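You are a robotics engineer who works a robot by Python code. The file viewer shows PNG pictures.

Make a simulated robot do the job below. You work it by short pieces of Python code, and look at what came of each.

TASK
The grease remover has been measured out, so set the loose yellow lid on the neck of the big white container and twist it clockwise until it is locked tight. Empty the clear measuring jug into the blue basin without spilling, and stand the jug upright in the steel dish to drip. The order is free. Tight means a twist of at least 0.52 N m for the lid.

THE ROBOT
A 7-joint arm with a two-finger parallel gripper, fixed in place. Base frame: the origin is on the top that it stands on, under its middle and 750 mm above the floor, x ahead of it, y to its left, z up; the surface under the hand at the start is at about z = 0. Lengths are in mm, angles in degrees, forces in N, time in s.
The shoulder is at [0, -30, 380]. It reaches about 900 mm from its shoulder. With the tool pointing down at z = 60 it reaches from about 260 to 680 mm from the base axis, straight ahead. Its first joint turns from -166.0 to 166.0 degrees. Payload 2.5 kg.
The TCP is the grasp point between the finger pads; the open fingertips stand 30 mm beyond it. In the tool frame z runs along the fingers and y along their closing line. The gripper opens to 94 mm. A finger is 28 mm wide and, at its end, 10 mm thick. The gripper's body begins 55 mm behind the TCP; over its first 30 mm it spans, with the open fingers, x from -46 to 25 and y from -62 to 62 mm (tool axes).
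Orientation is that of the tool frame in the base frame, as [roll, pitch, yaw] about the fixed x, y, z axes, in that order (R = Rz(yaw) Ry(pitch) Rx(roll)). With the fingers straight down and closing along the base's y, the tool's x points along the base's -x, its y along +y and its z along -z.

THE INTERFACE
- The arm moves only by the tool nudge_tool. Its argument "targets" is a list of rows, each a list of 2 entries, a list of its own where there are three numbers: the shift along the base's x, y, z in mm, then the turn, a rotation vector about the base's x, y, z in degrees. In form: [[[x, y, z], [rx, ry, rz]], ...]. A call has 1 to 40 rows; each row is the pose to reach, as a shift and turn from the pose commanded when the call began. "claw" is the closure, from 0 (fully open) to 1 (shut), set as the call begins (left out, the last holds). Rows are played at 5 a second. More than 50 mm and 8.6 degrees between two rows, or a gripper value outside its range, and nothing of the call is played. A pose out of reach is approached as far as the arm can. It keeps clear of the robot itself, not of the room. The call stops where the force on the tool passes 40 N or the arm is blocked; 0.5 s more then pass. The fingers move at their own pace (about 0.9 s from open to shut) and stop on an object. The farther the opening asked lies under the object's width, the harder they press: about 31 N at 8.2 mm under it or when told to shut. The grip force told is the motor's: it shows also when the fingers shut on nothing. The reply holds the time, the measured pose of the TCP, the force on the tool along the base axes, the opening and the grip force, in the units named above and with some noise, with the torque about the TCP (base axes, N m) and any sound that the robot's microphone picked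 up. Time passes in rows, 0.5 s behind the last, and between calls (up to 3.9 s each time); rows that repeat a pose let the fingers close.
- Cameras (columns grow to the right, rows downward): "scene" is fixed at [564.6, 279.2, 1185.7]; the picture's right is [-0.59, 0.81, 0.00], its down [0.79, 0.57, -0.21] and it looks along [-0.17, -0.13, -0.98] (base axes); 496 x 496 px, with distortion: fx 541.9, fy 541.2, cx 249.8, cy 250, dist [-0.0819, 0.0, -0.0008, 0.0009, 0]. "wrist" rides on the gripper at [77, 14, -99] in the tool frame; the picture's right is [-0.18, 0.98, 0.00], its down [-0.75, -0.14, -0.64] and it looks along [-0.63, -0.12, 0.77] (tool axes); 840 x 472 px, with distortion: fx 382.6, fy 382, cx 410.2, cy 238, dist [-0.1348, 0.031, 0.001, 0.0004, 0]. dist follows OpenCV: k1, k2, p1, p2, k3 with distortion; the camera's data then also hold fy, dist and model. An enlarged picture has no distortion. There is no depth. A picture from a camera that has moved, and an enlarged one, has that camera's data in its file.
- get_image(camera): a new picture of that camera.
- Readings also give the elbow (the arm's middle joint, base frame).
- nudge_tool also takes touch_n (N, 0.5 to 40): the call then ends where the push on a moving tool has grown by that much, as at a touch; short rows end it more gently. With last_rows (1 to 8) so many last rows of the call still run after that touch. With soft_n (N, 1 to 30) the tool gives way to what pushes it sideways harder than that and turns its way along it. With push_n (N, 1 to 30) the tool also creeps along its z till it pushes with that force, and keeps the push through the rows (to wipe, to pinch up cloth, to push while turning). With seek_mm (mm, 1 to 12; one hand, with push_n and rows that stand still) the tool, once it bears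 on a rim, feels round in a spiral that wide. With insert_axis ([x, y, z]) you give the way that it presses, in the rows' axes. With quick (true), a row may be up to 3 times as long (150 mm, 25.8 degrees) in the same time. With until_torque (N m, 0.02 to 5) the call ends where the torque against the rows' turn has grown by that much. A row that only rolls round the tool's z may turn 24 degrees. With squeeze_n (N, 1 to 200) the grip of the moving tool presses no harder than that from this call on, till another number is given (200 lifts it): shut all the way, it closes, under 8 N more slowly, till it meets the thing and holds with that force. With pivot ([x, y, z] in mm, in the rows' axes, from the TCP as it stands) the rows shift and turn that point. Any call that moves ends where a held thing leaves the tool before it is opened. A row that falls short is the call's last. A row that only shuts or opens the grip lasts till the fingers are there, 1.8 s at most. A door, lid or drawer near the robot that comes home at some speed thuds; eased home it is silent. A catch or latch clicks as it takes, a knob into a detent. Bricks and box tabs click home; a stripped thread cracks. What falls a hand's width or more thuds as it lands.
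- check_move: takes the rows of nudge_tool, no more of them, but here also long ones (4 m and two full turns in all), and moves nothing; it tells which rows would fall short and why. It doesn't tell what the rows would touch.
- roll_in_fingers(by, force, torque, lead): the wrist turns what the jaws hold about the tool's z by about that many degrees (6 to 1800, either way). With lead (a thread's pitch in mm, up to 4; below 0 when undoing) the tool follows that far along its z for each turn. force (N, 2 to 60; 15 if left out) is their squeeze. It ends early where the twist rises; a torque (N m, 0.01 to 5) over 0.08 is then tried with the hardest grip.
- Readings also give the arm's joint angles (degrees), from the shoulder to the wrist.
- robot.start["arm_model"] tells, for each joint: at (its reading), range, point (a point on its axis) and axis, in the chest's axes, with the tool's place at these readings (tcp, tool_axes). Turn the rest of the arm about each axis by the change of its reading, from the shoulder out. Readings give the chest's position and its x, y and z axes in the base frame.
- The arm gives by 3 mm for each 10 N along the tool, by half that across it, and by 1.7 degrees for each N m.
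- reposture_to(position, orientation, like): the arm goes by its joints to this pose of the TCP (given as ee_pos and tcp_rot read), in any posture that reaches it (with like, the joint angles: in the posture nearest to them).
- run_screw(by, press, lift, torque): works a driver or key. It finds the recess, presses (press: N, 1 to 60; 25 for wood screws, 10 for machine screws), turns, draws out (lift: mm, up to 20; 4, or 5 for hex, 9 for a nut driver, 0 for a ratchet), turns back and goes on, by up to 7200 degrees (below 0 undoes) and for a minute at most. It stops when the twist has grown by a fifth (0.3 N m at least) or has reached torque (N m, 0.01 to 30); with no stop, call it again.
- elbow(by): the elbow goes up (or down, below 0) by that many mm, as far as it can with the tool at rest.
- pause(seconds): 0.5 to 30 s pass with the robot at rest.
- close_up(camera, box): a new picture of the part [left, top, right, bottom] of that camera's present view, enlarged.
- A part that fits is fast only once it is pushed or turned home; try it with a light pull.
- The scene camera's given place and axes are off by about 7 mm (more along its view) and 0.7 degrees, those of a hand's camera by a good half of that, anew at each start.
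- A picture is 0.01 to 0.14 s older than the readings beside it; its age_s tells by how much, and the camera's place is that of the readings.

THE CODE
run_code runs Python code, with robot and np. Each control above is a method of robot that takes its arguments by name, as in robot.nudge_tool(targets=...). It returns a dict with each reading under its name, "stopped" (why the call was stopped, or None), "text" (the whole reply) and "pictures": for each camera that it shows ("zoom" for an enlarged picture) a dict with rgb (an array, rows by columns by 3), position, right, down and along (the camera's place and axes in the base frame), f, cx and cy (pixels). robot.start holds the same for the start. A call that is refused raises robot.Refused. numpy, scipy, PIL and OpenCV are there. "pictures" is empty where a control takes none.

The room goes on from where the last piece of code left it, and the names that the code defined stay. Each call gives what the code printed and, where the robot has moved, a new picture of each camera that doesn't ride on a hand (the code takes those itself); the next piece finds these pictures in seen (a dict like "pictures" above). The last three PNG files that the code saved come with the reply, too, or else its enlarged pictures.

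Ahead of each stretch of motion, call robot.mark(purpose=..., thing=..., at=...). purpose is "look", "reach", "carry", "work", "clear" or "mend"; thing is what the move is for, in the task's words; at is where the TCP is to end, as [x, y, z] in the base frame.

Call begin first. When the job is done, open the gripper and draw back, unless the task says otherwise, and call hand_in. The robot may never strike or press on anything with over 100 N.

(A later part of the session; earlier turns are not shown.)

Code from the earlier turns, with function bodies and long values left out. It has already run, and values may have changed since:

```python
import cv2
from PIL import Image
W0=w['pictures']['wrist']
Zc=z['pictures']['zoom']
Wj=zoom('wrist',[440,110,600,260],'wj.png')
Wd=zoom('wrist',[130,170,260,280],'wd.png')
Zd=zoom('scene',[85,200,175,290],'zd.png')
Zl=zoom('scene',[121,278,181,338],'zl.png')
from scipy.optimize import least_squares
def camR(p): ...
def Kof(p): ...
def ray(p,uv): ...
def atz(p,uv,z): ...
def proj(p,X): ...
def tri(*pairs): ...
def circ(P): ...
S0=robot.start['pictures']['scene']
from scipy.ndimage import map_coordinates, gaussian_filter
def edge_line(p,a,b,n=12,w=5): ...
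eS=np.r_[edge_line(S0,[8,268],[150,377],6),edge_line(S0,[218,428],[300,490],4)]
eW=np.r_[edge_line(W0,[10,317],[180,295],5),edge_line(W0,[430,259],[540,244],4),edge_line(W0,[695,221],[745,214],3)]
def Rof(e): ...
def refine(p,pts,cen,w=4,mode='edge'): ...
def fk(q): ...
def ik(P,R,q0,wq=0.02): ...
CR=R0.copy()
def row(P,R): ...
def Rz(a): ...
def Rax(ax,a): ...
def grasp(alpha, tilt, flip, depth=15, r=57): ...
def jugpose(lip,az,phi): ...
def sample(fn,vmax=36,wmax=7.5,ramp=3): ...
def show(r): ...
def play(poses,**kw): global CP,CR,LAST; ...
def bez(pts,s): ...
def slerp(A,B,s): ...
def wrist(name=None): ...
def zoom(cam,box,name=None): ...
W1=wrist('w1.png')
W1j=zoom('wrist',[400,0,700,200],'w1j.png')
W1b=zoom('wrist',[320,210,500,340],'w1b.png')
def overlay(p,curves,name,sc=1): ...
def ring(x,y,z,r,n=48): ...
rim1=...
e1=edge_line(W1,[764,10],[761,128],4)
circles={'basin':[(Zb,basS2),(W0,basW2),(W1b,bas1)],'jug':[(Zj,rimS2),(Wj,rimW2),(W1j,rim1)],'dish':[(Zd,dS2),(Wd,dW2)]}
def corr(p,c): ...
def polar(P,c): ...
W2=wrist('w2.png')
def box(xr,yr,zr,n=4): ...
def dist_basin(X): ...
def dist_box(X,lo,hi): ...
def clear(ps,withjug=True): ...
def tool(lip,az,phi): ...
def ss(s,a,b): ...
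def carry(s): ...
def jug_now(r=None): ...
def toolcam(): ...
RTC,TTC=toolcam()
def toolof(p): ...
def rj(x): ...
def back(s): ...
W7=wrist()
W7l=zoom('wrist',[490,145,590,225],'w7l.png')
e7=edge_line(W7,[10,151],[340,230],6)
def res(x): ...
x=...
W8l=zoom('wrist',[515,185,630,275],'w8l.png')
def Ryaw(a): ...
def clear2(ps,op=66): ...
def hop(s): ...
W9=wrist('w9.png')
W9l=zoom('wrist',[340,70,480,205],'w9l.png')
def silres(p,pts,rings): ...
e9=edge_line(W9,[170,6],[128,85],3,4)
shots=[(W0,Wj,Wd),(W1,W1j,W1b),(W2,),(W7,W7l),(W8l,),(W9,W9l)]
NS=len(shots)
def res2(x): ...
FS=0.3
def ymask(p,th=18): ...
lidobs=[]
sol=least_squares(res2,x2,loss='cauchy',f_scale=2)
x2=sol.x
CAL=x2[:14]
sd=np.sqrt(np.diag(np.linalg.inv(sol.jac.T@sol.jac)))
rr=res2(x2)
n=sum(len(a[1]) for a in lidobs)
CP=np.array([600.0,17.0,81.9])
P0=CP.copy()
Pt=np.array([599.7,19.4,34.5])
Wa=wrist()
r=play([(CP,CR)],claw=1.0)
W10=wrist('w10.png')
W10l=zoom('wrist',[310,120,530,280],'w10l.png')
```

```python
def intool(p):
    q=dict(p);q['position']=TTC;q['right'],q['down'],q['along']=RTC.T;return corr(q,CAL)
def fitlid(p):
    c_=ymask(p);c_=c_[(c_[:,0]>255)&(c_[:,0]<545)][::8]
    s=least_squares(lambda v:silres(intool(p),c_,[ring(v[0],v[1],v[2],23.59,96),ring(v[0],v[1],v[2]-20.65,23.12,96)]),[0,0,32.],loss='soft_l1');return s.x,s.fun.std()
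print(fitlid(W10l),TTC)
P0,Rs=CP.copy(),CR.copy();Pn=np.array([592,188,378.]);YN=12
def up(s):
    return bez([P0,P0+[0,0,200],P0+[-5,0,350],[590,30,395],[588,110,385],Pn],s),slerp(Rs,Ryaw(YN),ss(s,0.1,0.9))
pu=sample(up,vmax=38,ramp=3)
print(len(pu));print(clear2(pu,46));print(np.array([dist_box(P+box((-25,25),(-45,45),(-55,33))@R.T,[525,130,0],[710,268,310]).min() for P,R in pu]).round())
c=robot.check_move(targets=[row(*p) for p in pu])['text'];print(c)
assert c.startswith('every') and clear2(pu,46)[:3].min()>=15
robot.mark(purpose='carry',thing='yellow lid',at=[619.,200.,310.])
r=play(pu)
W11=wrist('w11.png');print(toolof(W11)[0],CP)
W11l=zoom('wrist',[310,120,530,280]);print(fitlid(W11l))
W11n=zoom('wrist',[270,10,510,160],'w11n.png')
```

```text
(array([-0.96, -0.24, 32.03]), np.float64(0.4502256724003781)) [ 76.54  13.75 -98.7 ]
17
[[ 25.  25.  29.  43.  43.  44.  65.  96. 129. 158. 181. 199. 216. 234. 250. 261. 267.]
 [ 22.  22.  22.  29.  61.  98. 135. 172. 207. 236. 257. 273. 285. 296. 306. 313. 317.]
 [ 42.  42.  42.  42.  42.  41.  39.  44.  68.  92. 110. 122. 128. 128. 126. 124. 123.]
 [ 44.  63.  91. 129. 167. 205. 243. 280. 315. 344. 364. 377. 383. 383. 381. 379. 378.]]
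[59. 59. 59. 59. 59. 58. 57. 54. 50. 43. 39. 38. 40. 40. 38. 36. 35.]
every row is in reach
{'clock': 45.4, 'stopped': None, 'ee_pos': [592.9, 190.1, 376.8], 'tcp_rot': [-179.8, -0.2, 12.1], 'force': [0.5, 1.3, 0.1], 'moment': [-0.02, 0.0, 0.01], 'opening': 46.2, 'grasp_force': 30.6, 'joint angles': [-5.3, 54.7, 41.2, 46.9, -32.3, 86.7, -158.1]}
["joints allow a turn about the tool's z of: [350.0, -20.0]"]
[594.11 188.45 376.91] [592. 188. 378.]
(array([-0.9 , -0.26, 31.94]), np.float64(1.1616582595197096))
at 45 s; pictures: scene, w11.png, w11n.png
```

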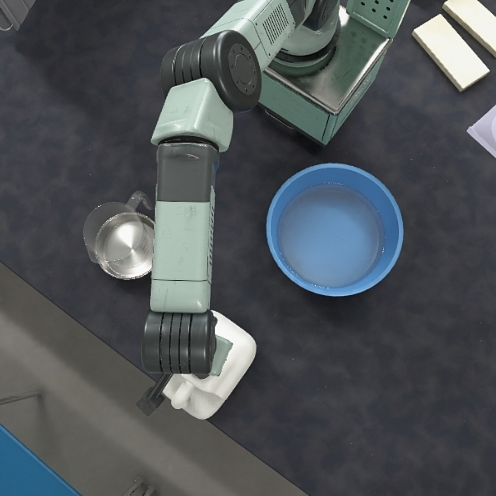

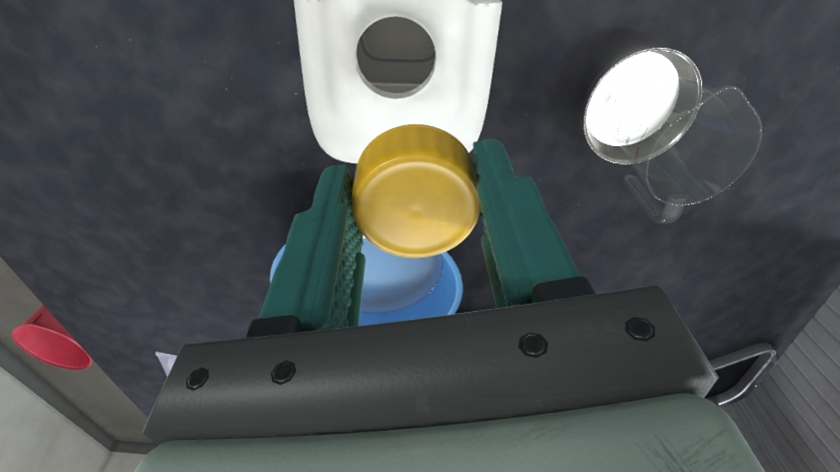

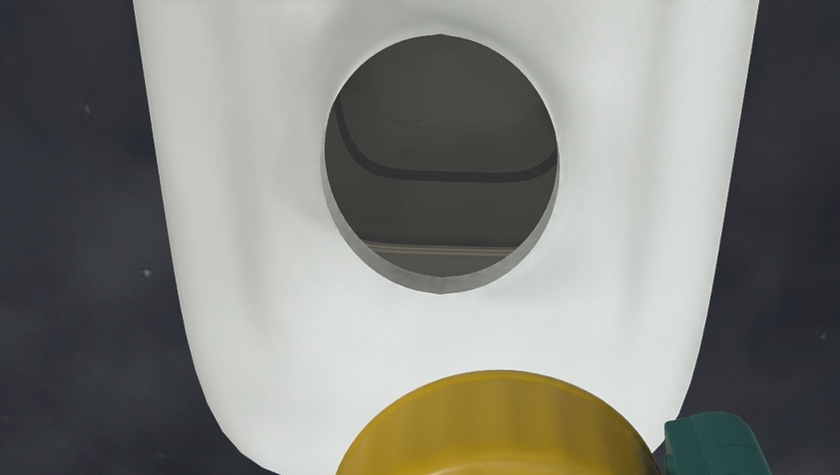

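```python
an=np.linspace(0,2*np.pi,24,endpoint=False)
def outer_edge(p,cen,rx,ry,w,frac=0.5):
    g=gaussian_filter(p['rgb'].astype(float).mean(2),0.7);out=[]
    for a in an:
        n=np.array([np.cos(a),np.sin(a)]);c=cen+n*[rx,ry];s=np.arange(-w,w,0.1);P=c+s[:,None]*n
        d=np.gradient(map_coordinates(g,[P[:,1],P[:,0]],order=3,mode='nearest'))
        pk=[i for i in range(1,len(d)-1) if d[i]>=d[i-1] and d[i]>d[i+1] and d[i]>0.8]
        if pk: out.append(P[pk[-1]])
    return np.array(out)
nk11=outer_edge(W11n,np.array([440,164.]),120,130,7)
nkS2=outer_edge(Zc,np.array([261.5,275.5]),42.5,44,4)
for z in (260,270,275,280,285,290,300): print(z,circ(atz(corr(W11n,CAL),nk11,z)),circ(atz(corr(Zc,CAL),nkS2,z)))
im=cv2.resize(Zc['rgb'][200:440,140:340],None,fx=4,fy=4,interpolation=cv2.INTER_CUBIC)
im=np.clip((im.astype(float)-120)*2.2,0,255).astype(np.uint8)
for p in nkS2: cv2.circle(im,(int((p[0]-140+.5)*4),int((p[1]-200+.5)*4)),2,(255,0,0),-1)
Image.fromarray(im).save('a.png')
im=np.clip((W11n['rgb'].astype(float)-150)*3.2,0,255).astype(np.uint8)
for p in nk11: cv2.circle(im,(int(p[0]),int(p[1])),2,(255,0,0),-1)
Image.fromarray(im).save('b.png')
```

```text
260 (array([618.49, 198.84]), np.float64(22.07), np.float64(0.09)) (array([621.78, 198.95]), np.float64(20.99), np.float64(0.23))
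270 (array([620.98, 198.62]), np.float64(21.05), np.float64(0.09)) (array([621.24, 199.74]), np.float64(20.76), np.float64(0.23))
275 (array([622.23, 198.5 ]), np.float64(20.54), np.float64(0.09)) (array([620.98, 200.13]), np.float64(20.65), np.float64(0.23))
280 (array([623.48, 198.39]), np.float64(20.03), np.float64(0.08)) (array([620.71, 200.53]), np.float64(20.53), np.float64(0.23))
285 (array([624.73, 198.28]), np.float64(19.52), np.float64(0.08)) (array([620.44, 200.92]), np.float64(20.42), np.float64(0.23))
290 (array([625.98, 198.16]), np.float64(19.01), np.float64(0.08)) (array([620.18, 201.31]), np.float64(20.31), np.float64(0.23))
300 (array([628.47, 197.94]), np.float64(18.0), np.float64(0.08)) (array([619.64, 202.1 ]), np.float64(20.08), np.float64(0.22))
at 45 s; pictures: a.png, b.png
```

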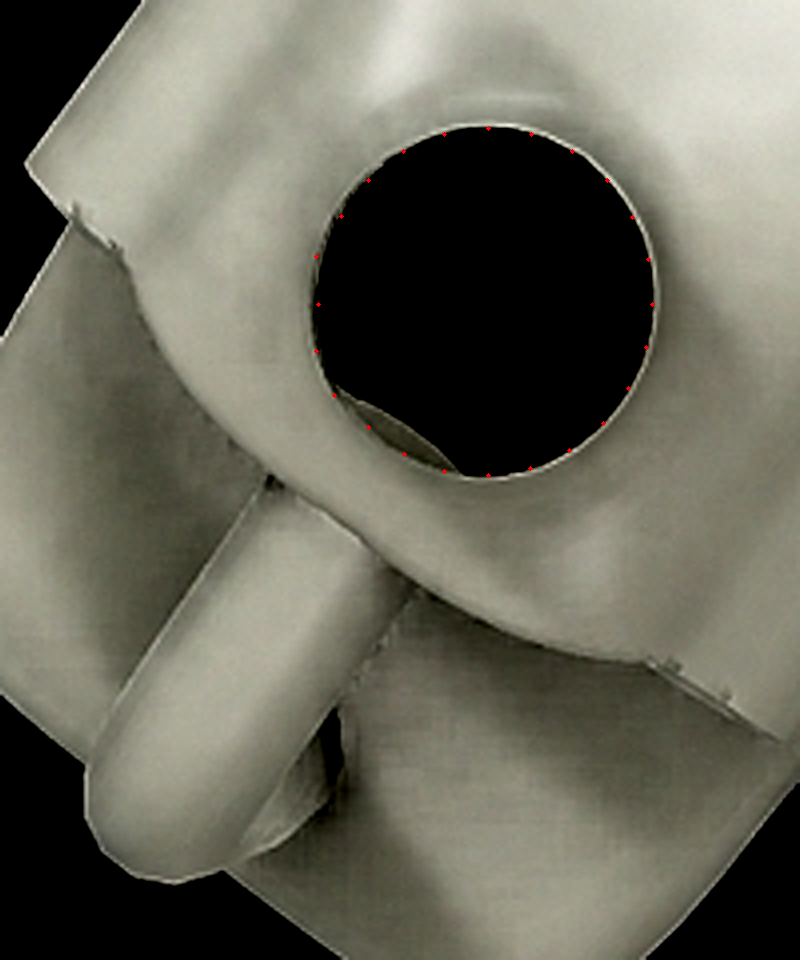

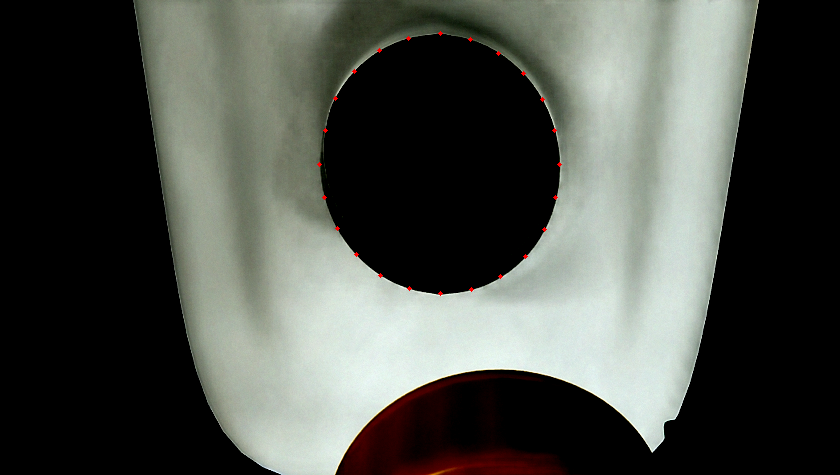

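```python
P0=CP.copy();Pt=np.array([620.5,198.4,327.])
robot.mark(purpose='carry',thing='yellow lid',at=[622.,199.,298.])
r=play(sample(lambda s:(bez([P0,Pt+[0,0,25],Pt],s),CR),vmax=20))
W12=wrist('w12.png');print(toolof(W12)[0],CP)
W12n=zoom('wrist',[300,50,520,190],'w12n.png')
```

```text
{'clock': 47.1, 'stopped': None, 'ee_pos': [621.0, 199.7, 325.2], 'tcp_rot': [-179.8, -0.2, 12.1], 'force': [-0.3, -0.5, 0.0], 'moment': [0.0, -0.03, -0.01], 'opening': 46.2, 'grasp_force': 30.2, 'joint angles': [-9.2, 63.5, 39.1, 36.4, -34.2, 86.8, -160.9]}
["joints allow a turn about the tool's z of: [350.0, -10.0]"]
[621.74 198.53 326.72] [620.5 198.4 327. ]
at 47 s; pictures: scene, w12.png, w12n.png
```

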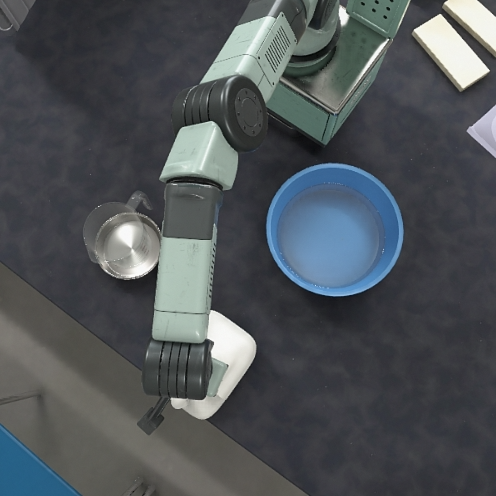

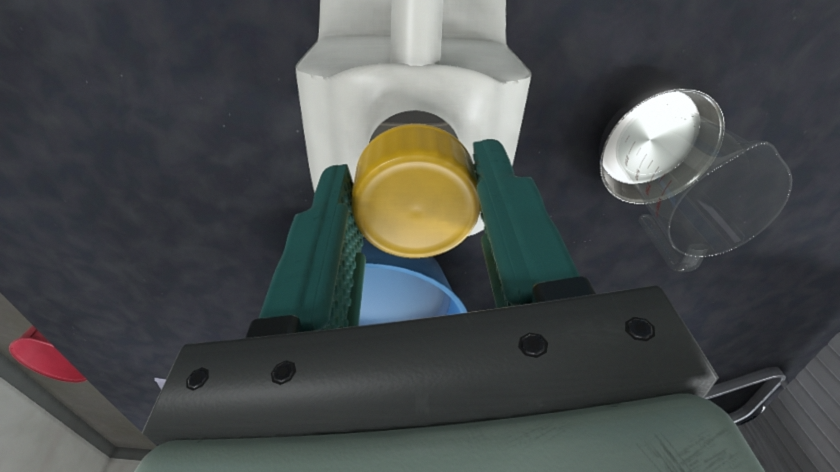

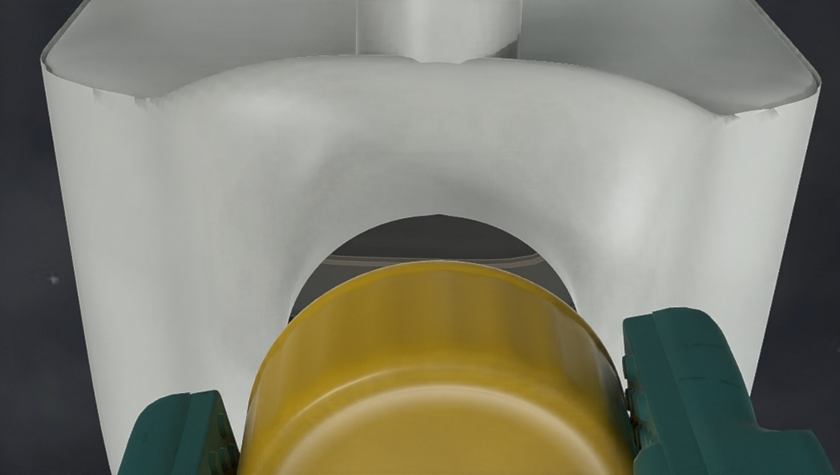

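```python
nk12=refine(W12n,[[293,305],[305,282],[325,258],[350,238],[380,224],[410,217],[440,214],[470,218],[500,228],[525,243],[550,266],[568,292]],[435,365],5,'rise')
for z in (266,268,270,272,274,276,278):
    a=circ(atz(corr(W11n,CAL),nk11,z));P=atz(corr(W12n,CAL),nk12,z)[:,:2]
    s=least_squares(lambda c:np.linalg.norm(P-c,axis=1)-a[1],a[0])
    print(z,a,circ(P),s.x)
Pm,Rm=toolof(W12);print('lid bottom centre',Pm+Rm@[-0.93,-0.25,32],Rm[:,2])
print('handle root',tri((corr(W12n,CAL),[440,62]),(corr(Zc,CAL),[224,329])))
```

```text
266 (array([619.99, 198.71]), np.float64(21.46), np.float64(0.09)) (array([617.03, 198.63]), np.float64(21.62), np.float64(0.05)) [617.23 198.64]
268 (array([620.48, 198.66]), np.float64(21.25), np.float64(0.09)) (array([618.07, 198.69]), np.float64(21.35), np.float64(0.05)) [618.2  198.71]
270 (array([620.98, 198.62]), np.float64(21.05), np.float64(0.09)) (array([619.12, 198.76]), np.float64(21.08), np.float64(0.05)) [619.15 198.76]
272 (array([621.48, 198.57]), np.float64(20.85), np.float64(0.09)) (array([620.16, 198.83]), np.float64(20.81), np.float64(0.04)) [620.11 198.82]
274 (array([621.98, 198.52]), np.float64(20.64), np.float64(0.09)) (array([621.2, 198.9]), np.float64(20.54), np.float64(0.04)) [621.08 198.89]
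276 (array([622.48, 198.48]), np.float64(20.44), np.float64(0.09)) (array([622.24, 198.96]), np.float64(20.27), np.float64(0.04)) [622.04 198.94]
278 (array([622.98, 198.43]), np.float64(20.23), np.float64(0.08)) (array([623.28, 199.03]), np.float64(20.0), np.float64(0.04)) [623.01 199.01]
lid bottom centre [620.76 198.76 294.72] [-0.    0.01 -1.  ]
handle root (array([653.89, 199.1 , 250.99]), [np.float64(0.19), np.float64(0.19)])
at 47 s; pictures: none, as the robot has not moved
```

```python
P0=CP.copy()
dz=np.r_[5,10,14,17,np.arange(19,43,1.5)]
r=play([(P0+[0.7*min(1,z/12),0,-z],CR) for z in dz],touch_n=4)
W13=wrist('w12.png');print(toolof(W13)[0],CP)
W13n=zoom('wrist',[300,50,520,190],'w12n.png')
W13l=zoom('wrist',[310,120,530,280]);print(fitlid(W13l))
```

```text
{'clock': 48.5, 'stopped': "stopped in row 4: the force on the tool changed by as much as was asked; the commanded pose now lies on the row's line, as far along as the tool got", 'ee_pos': [621.1, 199.8, 315.9], 'tcp_rot': [-179.8, -0.2, 12.1], 'force': [-0.8, -0.2, 0.5], 'moment': [-0.02, -0.01, 0.03], 'opening': 46.2, 'grasp_force': 30.5, 'joint angles': [-8.8, 63.8, 38.9, 37.8, -34.2, 85.3, -160.5]}
["joints allow a turn about the tool's z of: [350.0, -10.0]", "stopped in row 4: the force on the tool changed by as much as was asked; the commanded pose now lies on the row's line, as far along as the tool got"]
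[621.83 198.24 315.82] [621.1 199.8 315.9]
(array([-0.9 , -0.28, 31.96]), np.float64(0.4851932274482952))
at 48 s; pictures: scene, w12.png, w12n.png
```

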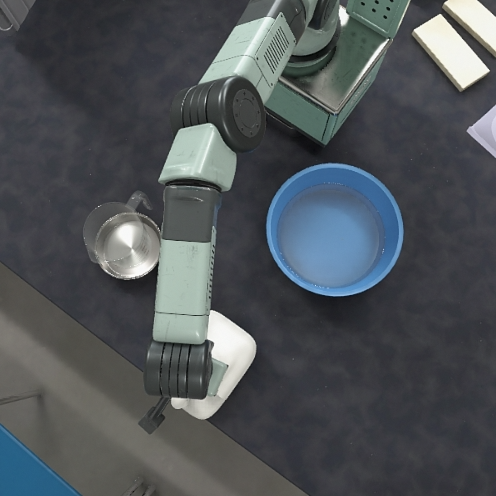

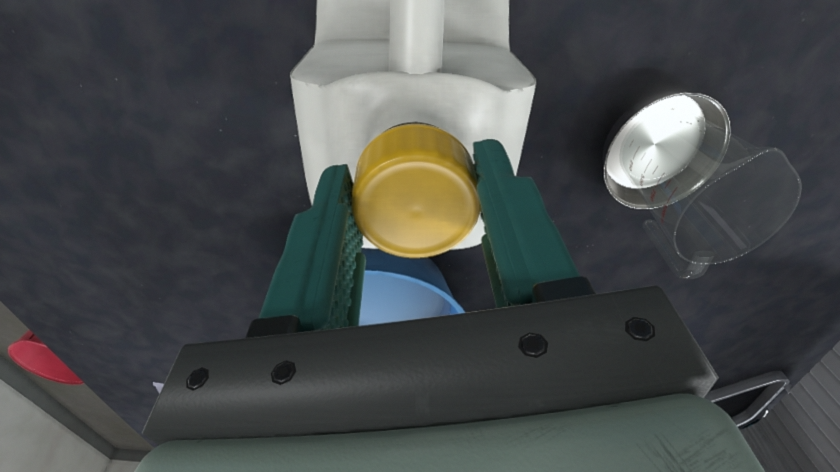

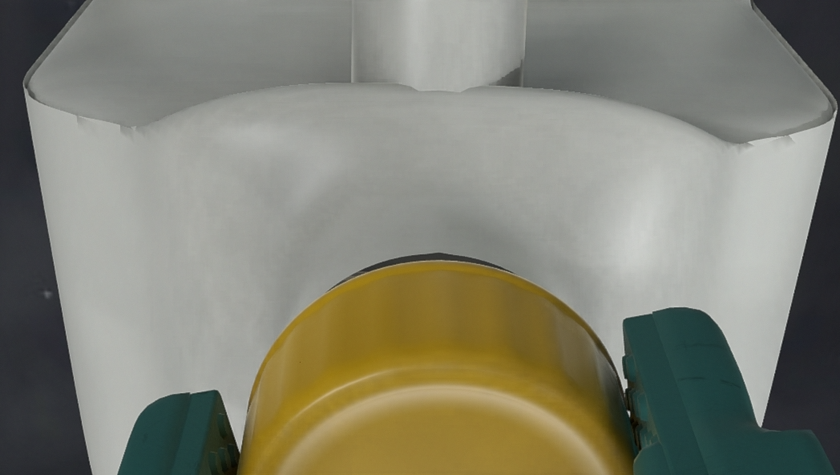

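```python
robot.mark(purpose='work',thing='yellow lid',at=[621.5,199.,305.])
r=play([(CP,CR)]*3,push_n=9,seek_mm=3)
print(r['text'])
W14=wrist('w12.png');print(toolof(W14)[0],CP)
W14n=zoom('wrist',[300,50,520,190],'w12n.png')
W14l=zoom('wrist',[310,120,530,280]);print(fitlid(W14l))
```

```text
{'clock': 53.2, 'stopped': 'stopped in row 3: it sank and bears again, or is held from two sides; the commanded pose is now the measured one', 'ee_pos': [620.4, 200.3, 298.9], 'tcp_rot': [-179.9, 0.1, 12.2], 'force': [1.5, 0.3, 0.3], 'moment': [0.01, 0.02, 0.01], 'opening': 46.2, 'grasp_force': 30.6, 'joint angles': [-8.5, 64.1, 38.5, 40.1, -34.2, 83.3, -159.7]}
['mean force: [-0.72, -0.61, 5.89]', "joints allow a turn about the tool's z of: [350.0, -10.0]", 'the tool went since the first touch: [-1.9, 0.4, -15.3]', 'stopped in row 3: it sank and bears again, or is held from two sides; the commanded pose is now the measured one']
clock: 53.2
ee_pos: [620.4, 200.3, 298.9]
tcp_rot: [-179.9, 0.1, 12.2]
force: [1.5, 0.3, 0.3]
mean force: [-0.72, -0.61, 5.89]
moment: [0.01, 0.02, 0.01]
opening: 46.2
grasp_force: 30.6
joint angles: [-8.5, 64.1, 38.5, 40.1, -34.2, 83.3, -159.7]
elbow: [335.4, 46.5, 515.3]
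joints allow a turn about the tool's z of: [350.0, -10.0]
the tool went since the first touch: [-1.9, 0.4, -15.3]
chest position: [0.6, -0.3, 380.5]
chest axes: [[1.0, 0.0, 0.0], [0.0, 1.0, 0.0], [0.0, 0.0, 1.0]]
stopped in row 3: it sank and bears again, or is held from two sides; the commanded pose is now the measured one
[621.04 198.77 299.64] [620.4 200.3 298.9]
(array([-1.01, -0.31, 32.23]), np.float64(0.37309305133860354))
at 53 s; pictures: scene, w12.png, w12n.png
```

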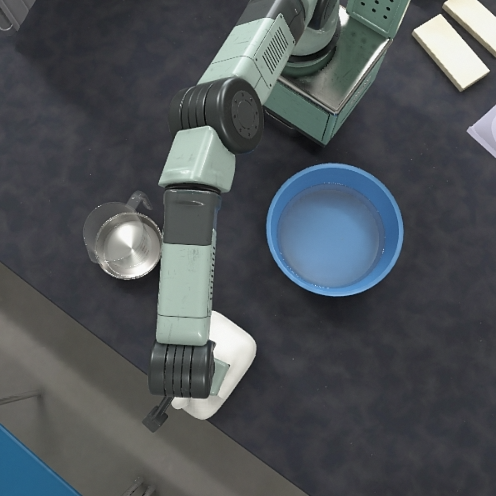

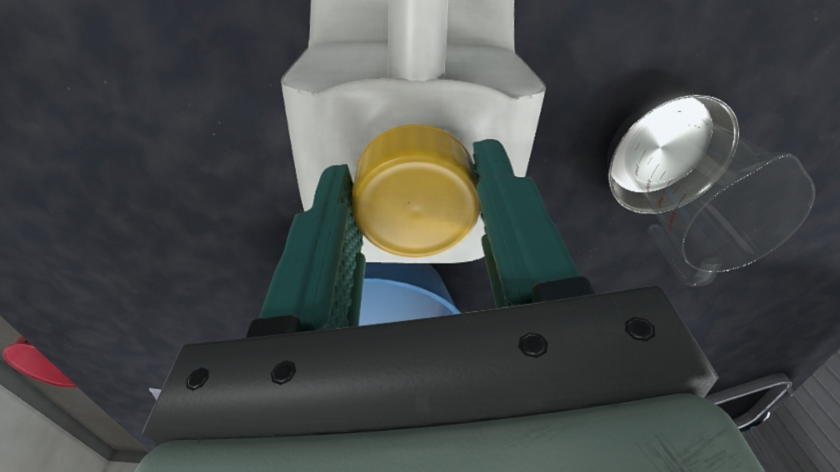

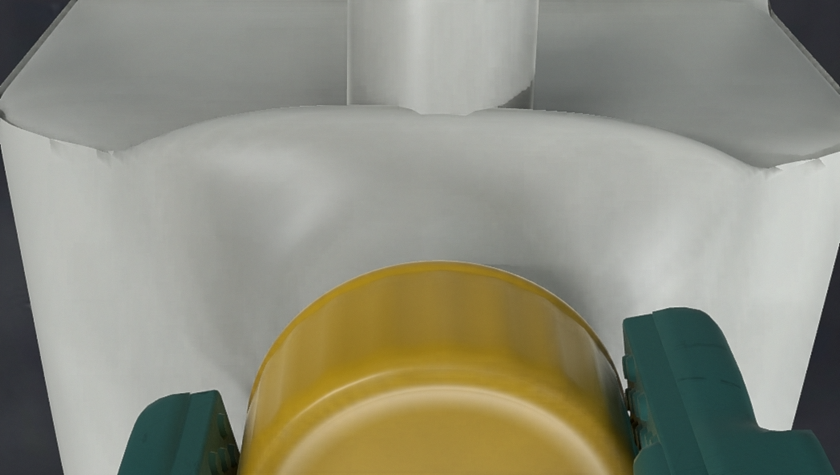

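```python
piv=CR@np.array([-1.0,-0.2,0])
ang=np.r_[4,4+8.5*np.arange(1,39)]
rows=[[[0,0,0],[0,0,-float(a)]] for a in ang]
print(robot.check_move(targets=rows)['text'])
robot.mark(purpose='work',thing='yellow lid',at=[620.,200.,296.])
r=robot.nudge_tool(targets=rows,pivot=list(map(float,piv)),push_n=6,until_torque=0.35);LAST=r;show(r)
CP=np.array(r['ee_pos'],float);CR=Rof(r['tcp_rot'])
W15=wrist('w12.png');print(toolof(W15)[0],CP)
W15l=zoom('wrist',[310,120,530,280]);print(fitlid(W15l))
Z15=zoom('scene',[125,285,270,430],'zc2.png')
```

```text
every row is in reach
{'clock': 60.2, 'stopped': 'stopped in row 32: the torque grew by the amount asked; the commanded pose is now the measured one', 'ee_pos': [619.8, 202.6, 297.2], 'tcp_rot': [179.5, 0.3, 115.4], 'force': [-1.3, -0.8, 0.9], 'moment': [0.04, -0.12, -0.38], 'opening': 46.2, 'grasp_force': 30.6, 'joint angles': [-22.4, 59.9, -5.3, 42.0, 4.5, 77.8, 83.4]}
["joints allow a turn about the tool's z of: [100.0, -270.0]", 'stopped in row 32: the torque grew by the amount asked; the commanded pose is now the measured one']
[619.42 202.99 297.77] [619.8 202.6 297.2]
(array([-0.95, -0.42, 32.23]), np.float64(0.6070653116629814))
at 60 s; pictures: scene, w12.png, zc2.png
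```

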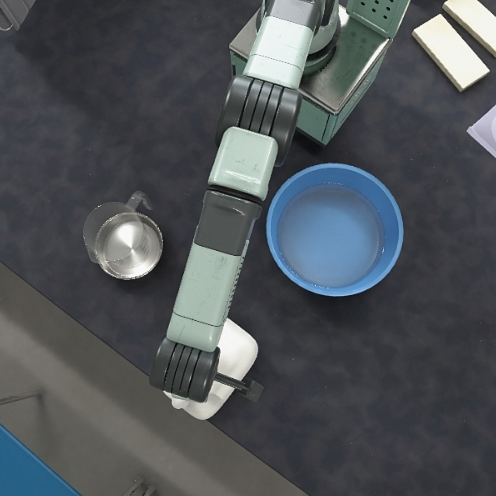

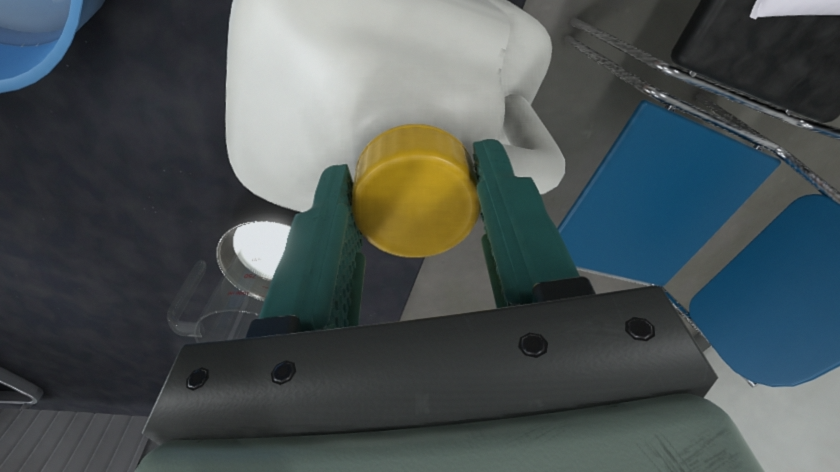

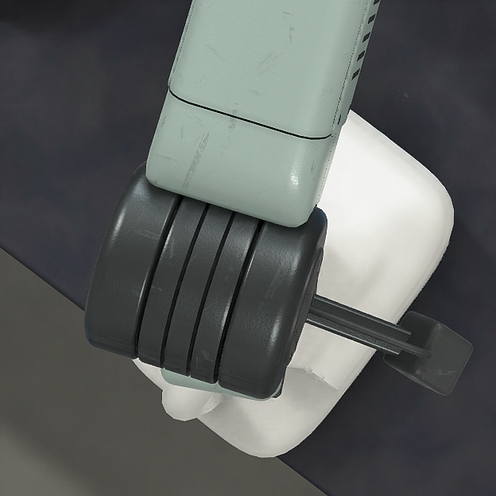

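```python
def twist(angs,**kw):
    global CP,CR,LAST
    piv=CR@np.array([-1.0,-0.2,0])
    r=robot.nudge_tool(targets=[[[0,0,0],[0,0,-float(a)]] for a in angs],pivot=list(map(float,piv)),**kw);LAST=r;show(r)
    CP=np.array(r['ee_pos'],float);CR=Rof(r['tcp_rot']);return r
r=twist(np.r_[1,np.arange(3,19,2)],push_n=16,until_torque=1.15)
W16=wrist('w12.png');print(toolof(W16)[0],CP)
W16l=zoom('wrist',[310,120,530,280]);print(fitlid(W16l))
Z16=zoom('scene',[125,285,270,430],'zc2.png')
```

```text
{'clock': 63.1, 'stopped': None, 'ee_pos': [620.6, 201.4, 295.6], 'tcp_rot': [179.5, 0.5, 101.0], 'force': [1.3, 0.5, 13.9], 'moment': [-0.08, 0.13, 0.78], 'opening': 46.5, 'grasp_force': 30.6, 'joint angles': [-23.4, 60.2, -8.0, 41.7, 6.5, 78.0, 97.1]}
["joints allow a turn about the tool's z of: [80.0, -290.0]"]
[620.26 201.88 296.96] [620.6 201.4 295.6]
(array([-0.82, -0.35, 31.43]), np.float64(0.4199996790877446))
at 63 s; pictures: scene, w12.png, zc2.png
```

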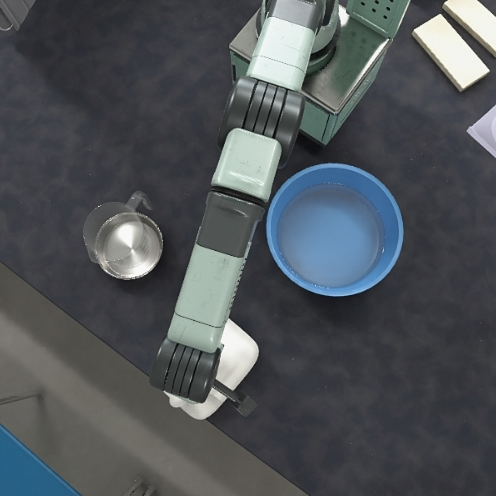

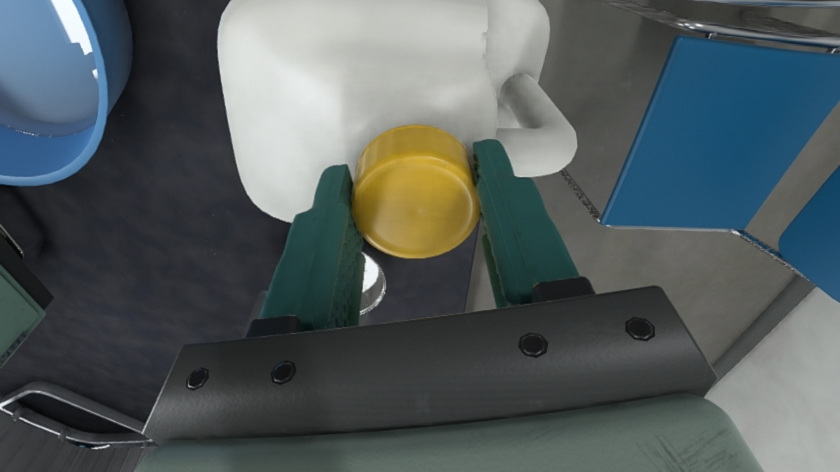

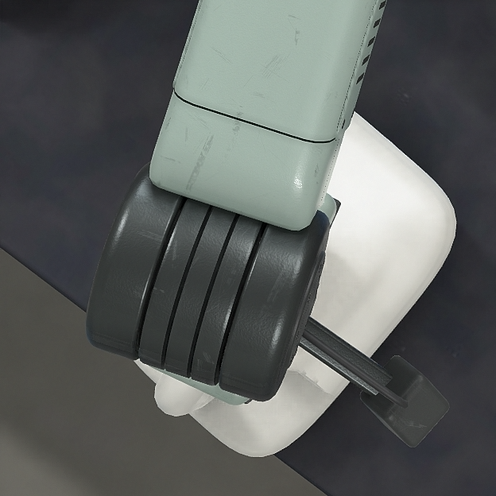

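```python
r=robot.pause(seconds=0.5);show(r)
fz=r.get('mean force',r['force'])[2];dz=max(0,fz)*0.3+1.8;print(dz)
r=play([(CP+[0,0,dz*k],CR) for k in (0.5,1,1,1)])
W17=wrist('w12.png');print(toolof(W17)[0],CP)
W17l=zoom('wrist',[310,120,530,280]);print(fitlid(W17l))
```

```text
{'clock': 63.6, 'stopped': None, 'ee_pos': [620.6, 201.4, 295.6], 'tcp_rot': [179.5, 0.4, 100.9], 'force': [-1.7, -0.9, 14.9], 'moment': [-0.07, 0.15, 0.71], 'opening': 46.4, 'grasp_force': 30.3, 'joint angles': [-23.4, 60.3, -8.0, 41.5, 6.5, 78.1, 97.2]}
['mean force: [-0.93, -0.68, 14.99]']
6.297
{'clock': 64.4, 'stopped': None, 'ee_pos': [620.6, 201.2, 295.6], 'tcp_rot': [179.5, 0.4, 100.3], 'force': [0.6, -1.6, 3.7], 'moment': [0.0, 0.04, 0.49], 'opening': 46.5, 'grasp_force': 30.4, 'joint angles': [-23.4, 60.2, -8.1, 41.7, 6.6, 78.0, 97.7]}
['mean force: [1.03, -1.79, 4.07]', "joints allow a turn about the tool's z of: [80.0, -290.0]"]
[620.79 202.05 296.27] [620.6 201.4 301.9]
(array([-0.83, -0.4 , 31.43]), np.float64(0.4490052317104639))
at 64 s; pictures: scene, w12.png
```

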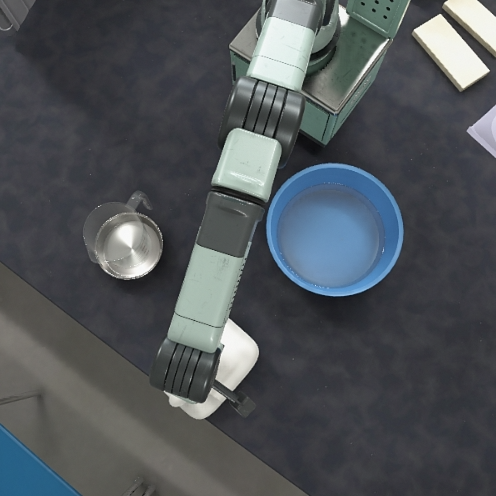

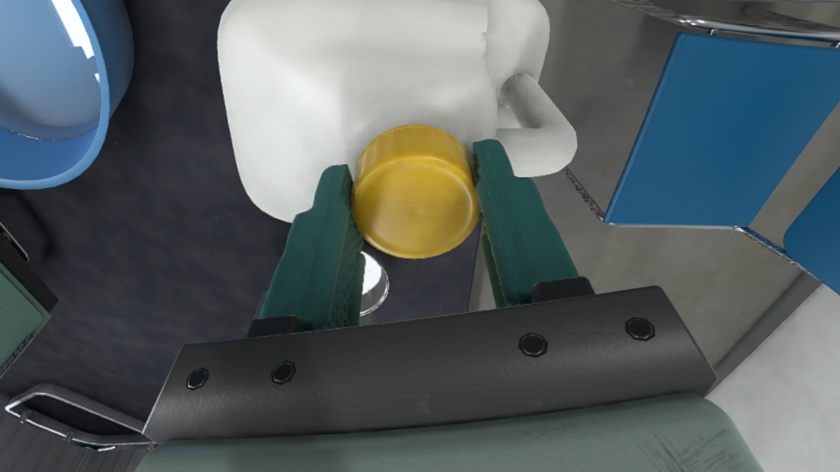

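```python
r=play([(CP+[0,0,5*k],CR) for k in (0.5,1,1,1)])
if r['mean force'][2]<-2:
    CP=np.array(r['ee_pos'],float)+[0,0,2.5]
    Pt=np.array([470,200,450.])
    robot.mark(purpose='clear',thing='yellow lid',at=list(Pt))
    r=play([(CP,CR)],claw=0.33)
    P0=CP.copy()
    ps=sample(lambda s:(bez([P0,P0+[0,0,90],P0+[-40,0,140],Pt],s),CR),vmax=32)
    c=robot.check_move(targets=[row(*p) for p in ps])['text'];print(c);assert c.startswith('every')
    r=play(ps,claw=0.0)
    W18=wrist('w12.png')
    Z18=zoom('scene',[125,285,270,430],'zc2.png')
    Z19=zoom('scene',[70,180,180,290],'zd2.png')
```

```text
{'clock': 65.4, 'stopped': None, 'ee_pos': [620.2, 201.7, 295.7], 'tcp_rot': [179.6, 0.5, 99.7], 'force': [-1.6, -0.8, -6.7], 'moment': [0.01, -0.06, 0.01], 'opening': 46.5, 'grasp_force': 30.5, 'joint angles': [-23.5, 60.2, -8.2, 41.7, 6.8, 78.1, 98.5]}
['mean force: [-2.84, -0.65, -5.56]', "joints allow a turn about the tool's z of: [80.0, -290.0]"]
{'clock': 66.3, 'stopped': None, 'ee_pos': [620.3, 201.8, 295.9], 'tcp_rot': [179.5, 0.5, 99.6], 'force': [0.2, 0.1, 0.3], 'moment': [-0.01, 0.0, 0.01], 'opening': 63.4, 'grasp_force': 0.1, 'joint angles': [-23.5, 60.2, -8.2, 41.7, 6.8, 78.1, 98.5]}
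['mean force: [-0.47, -0.32, -0.46]', "joints allow a turn about the tool's z of: [80.0, -290.0]"]
every row is in reach
{'clock': 68.9, 'stopped': None, 'ee_pos': [470.8, 200.7, 449.0], 'tcp_rot': [179.4, 0.4, 99.6], 'force': [0.5, -0.5, 0.1], 'moment': [0.01, 0.02, 0.03], 'opening': 93.9, 'grasp_force': 0.0, 'joint angles': [-32.6, 27.1, -9.5, 75.8, 3.9, 77.1, 103.7]}
["joints allow a turn about the tool's z of: [100.0, -320.0]"]
at 69 s; pictures: scene, w12.png, zc2.png, zd2.png
```

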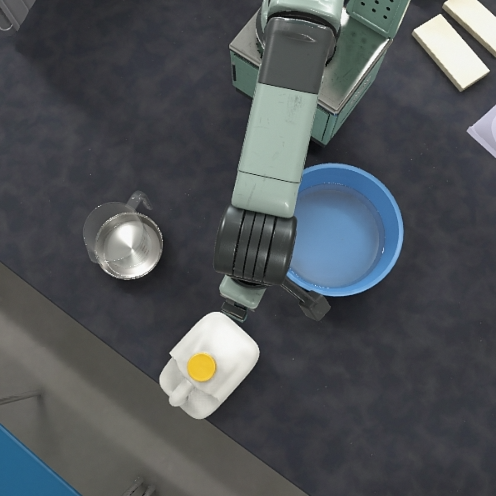

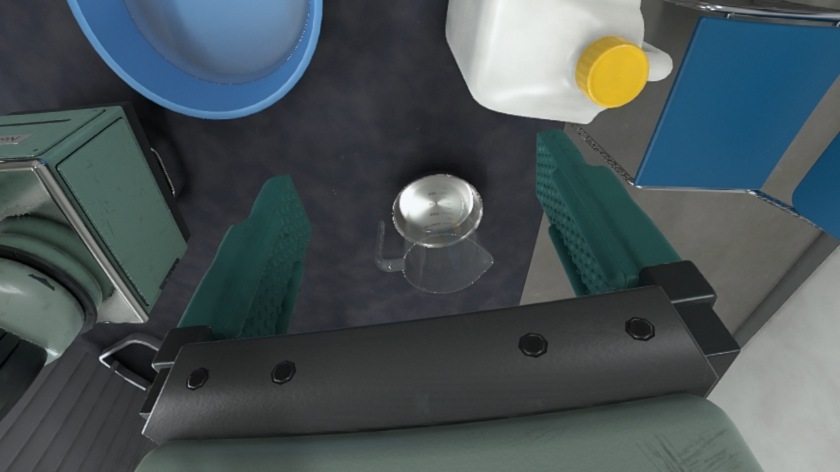

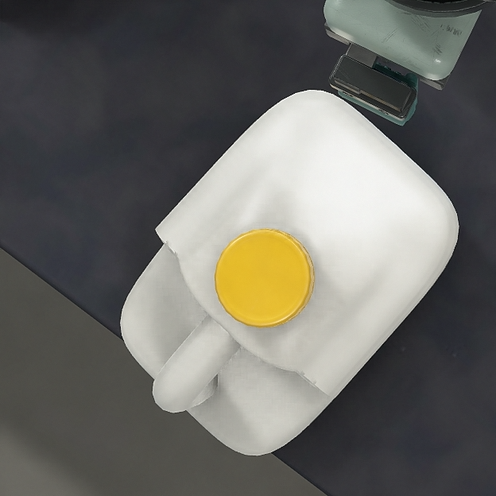

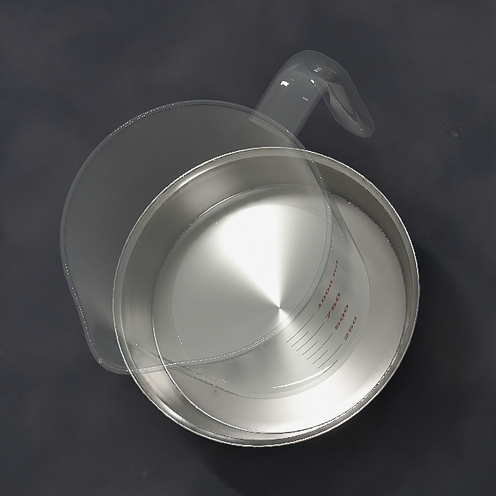

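Request:
hand_in()

```text
Handed in.
```

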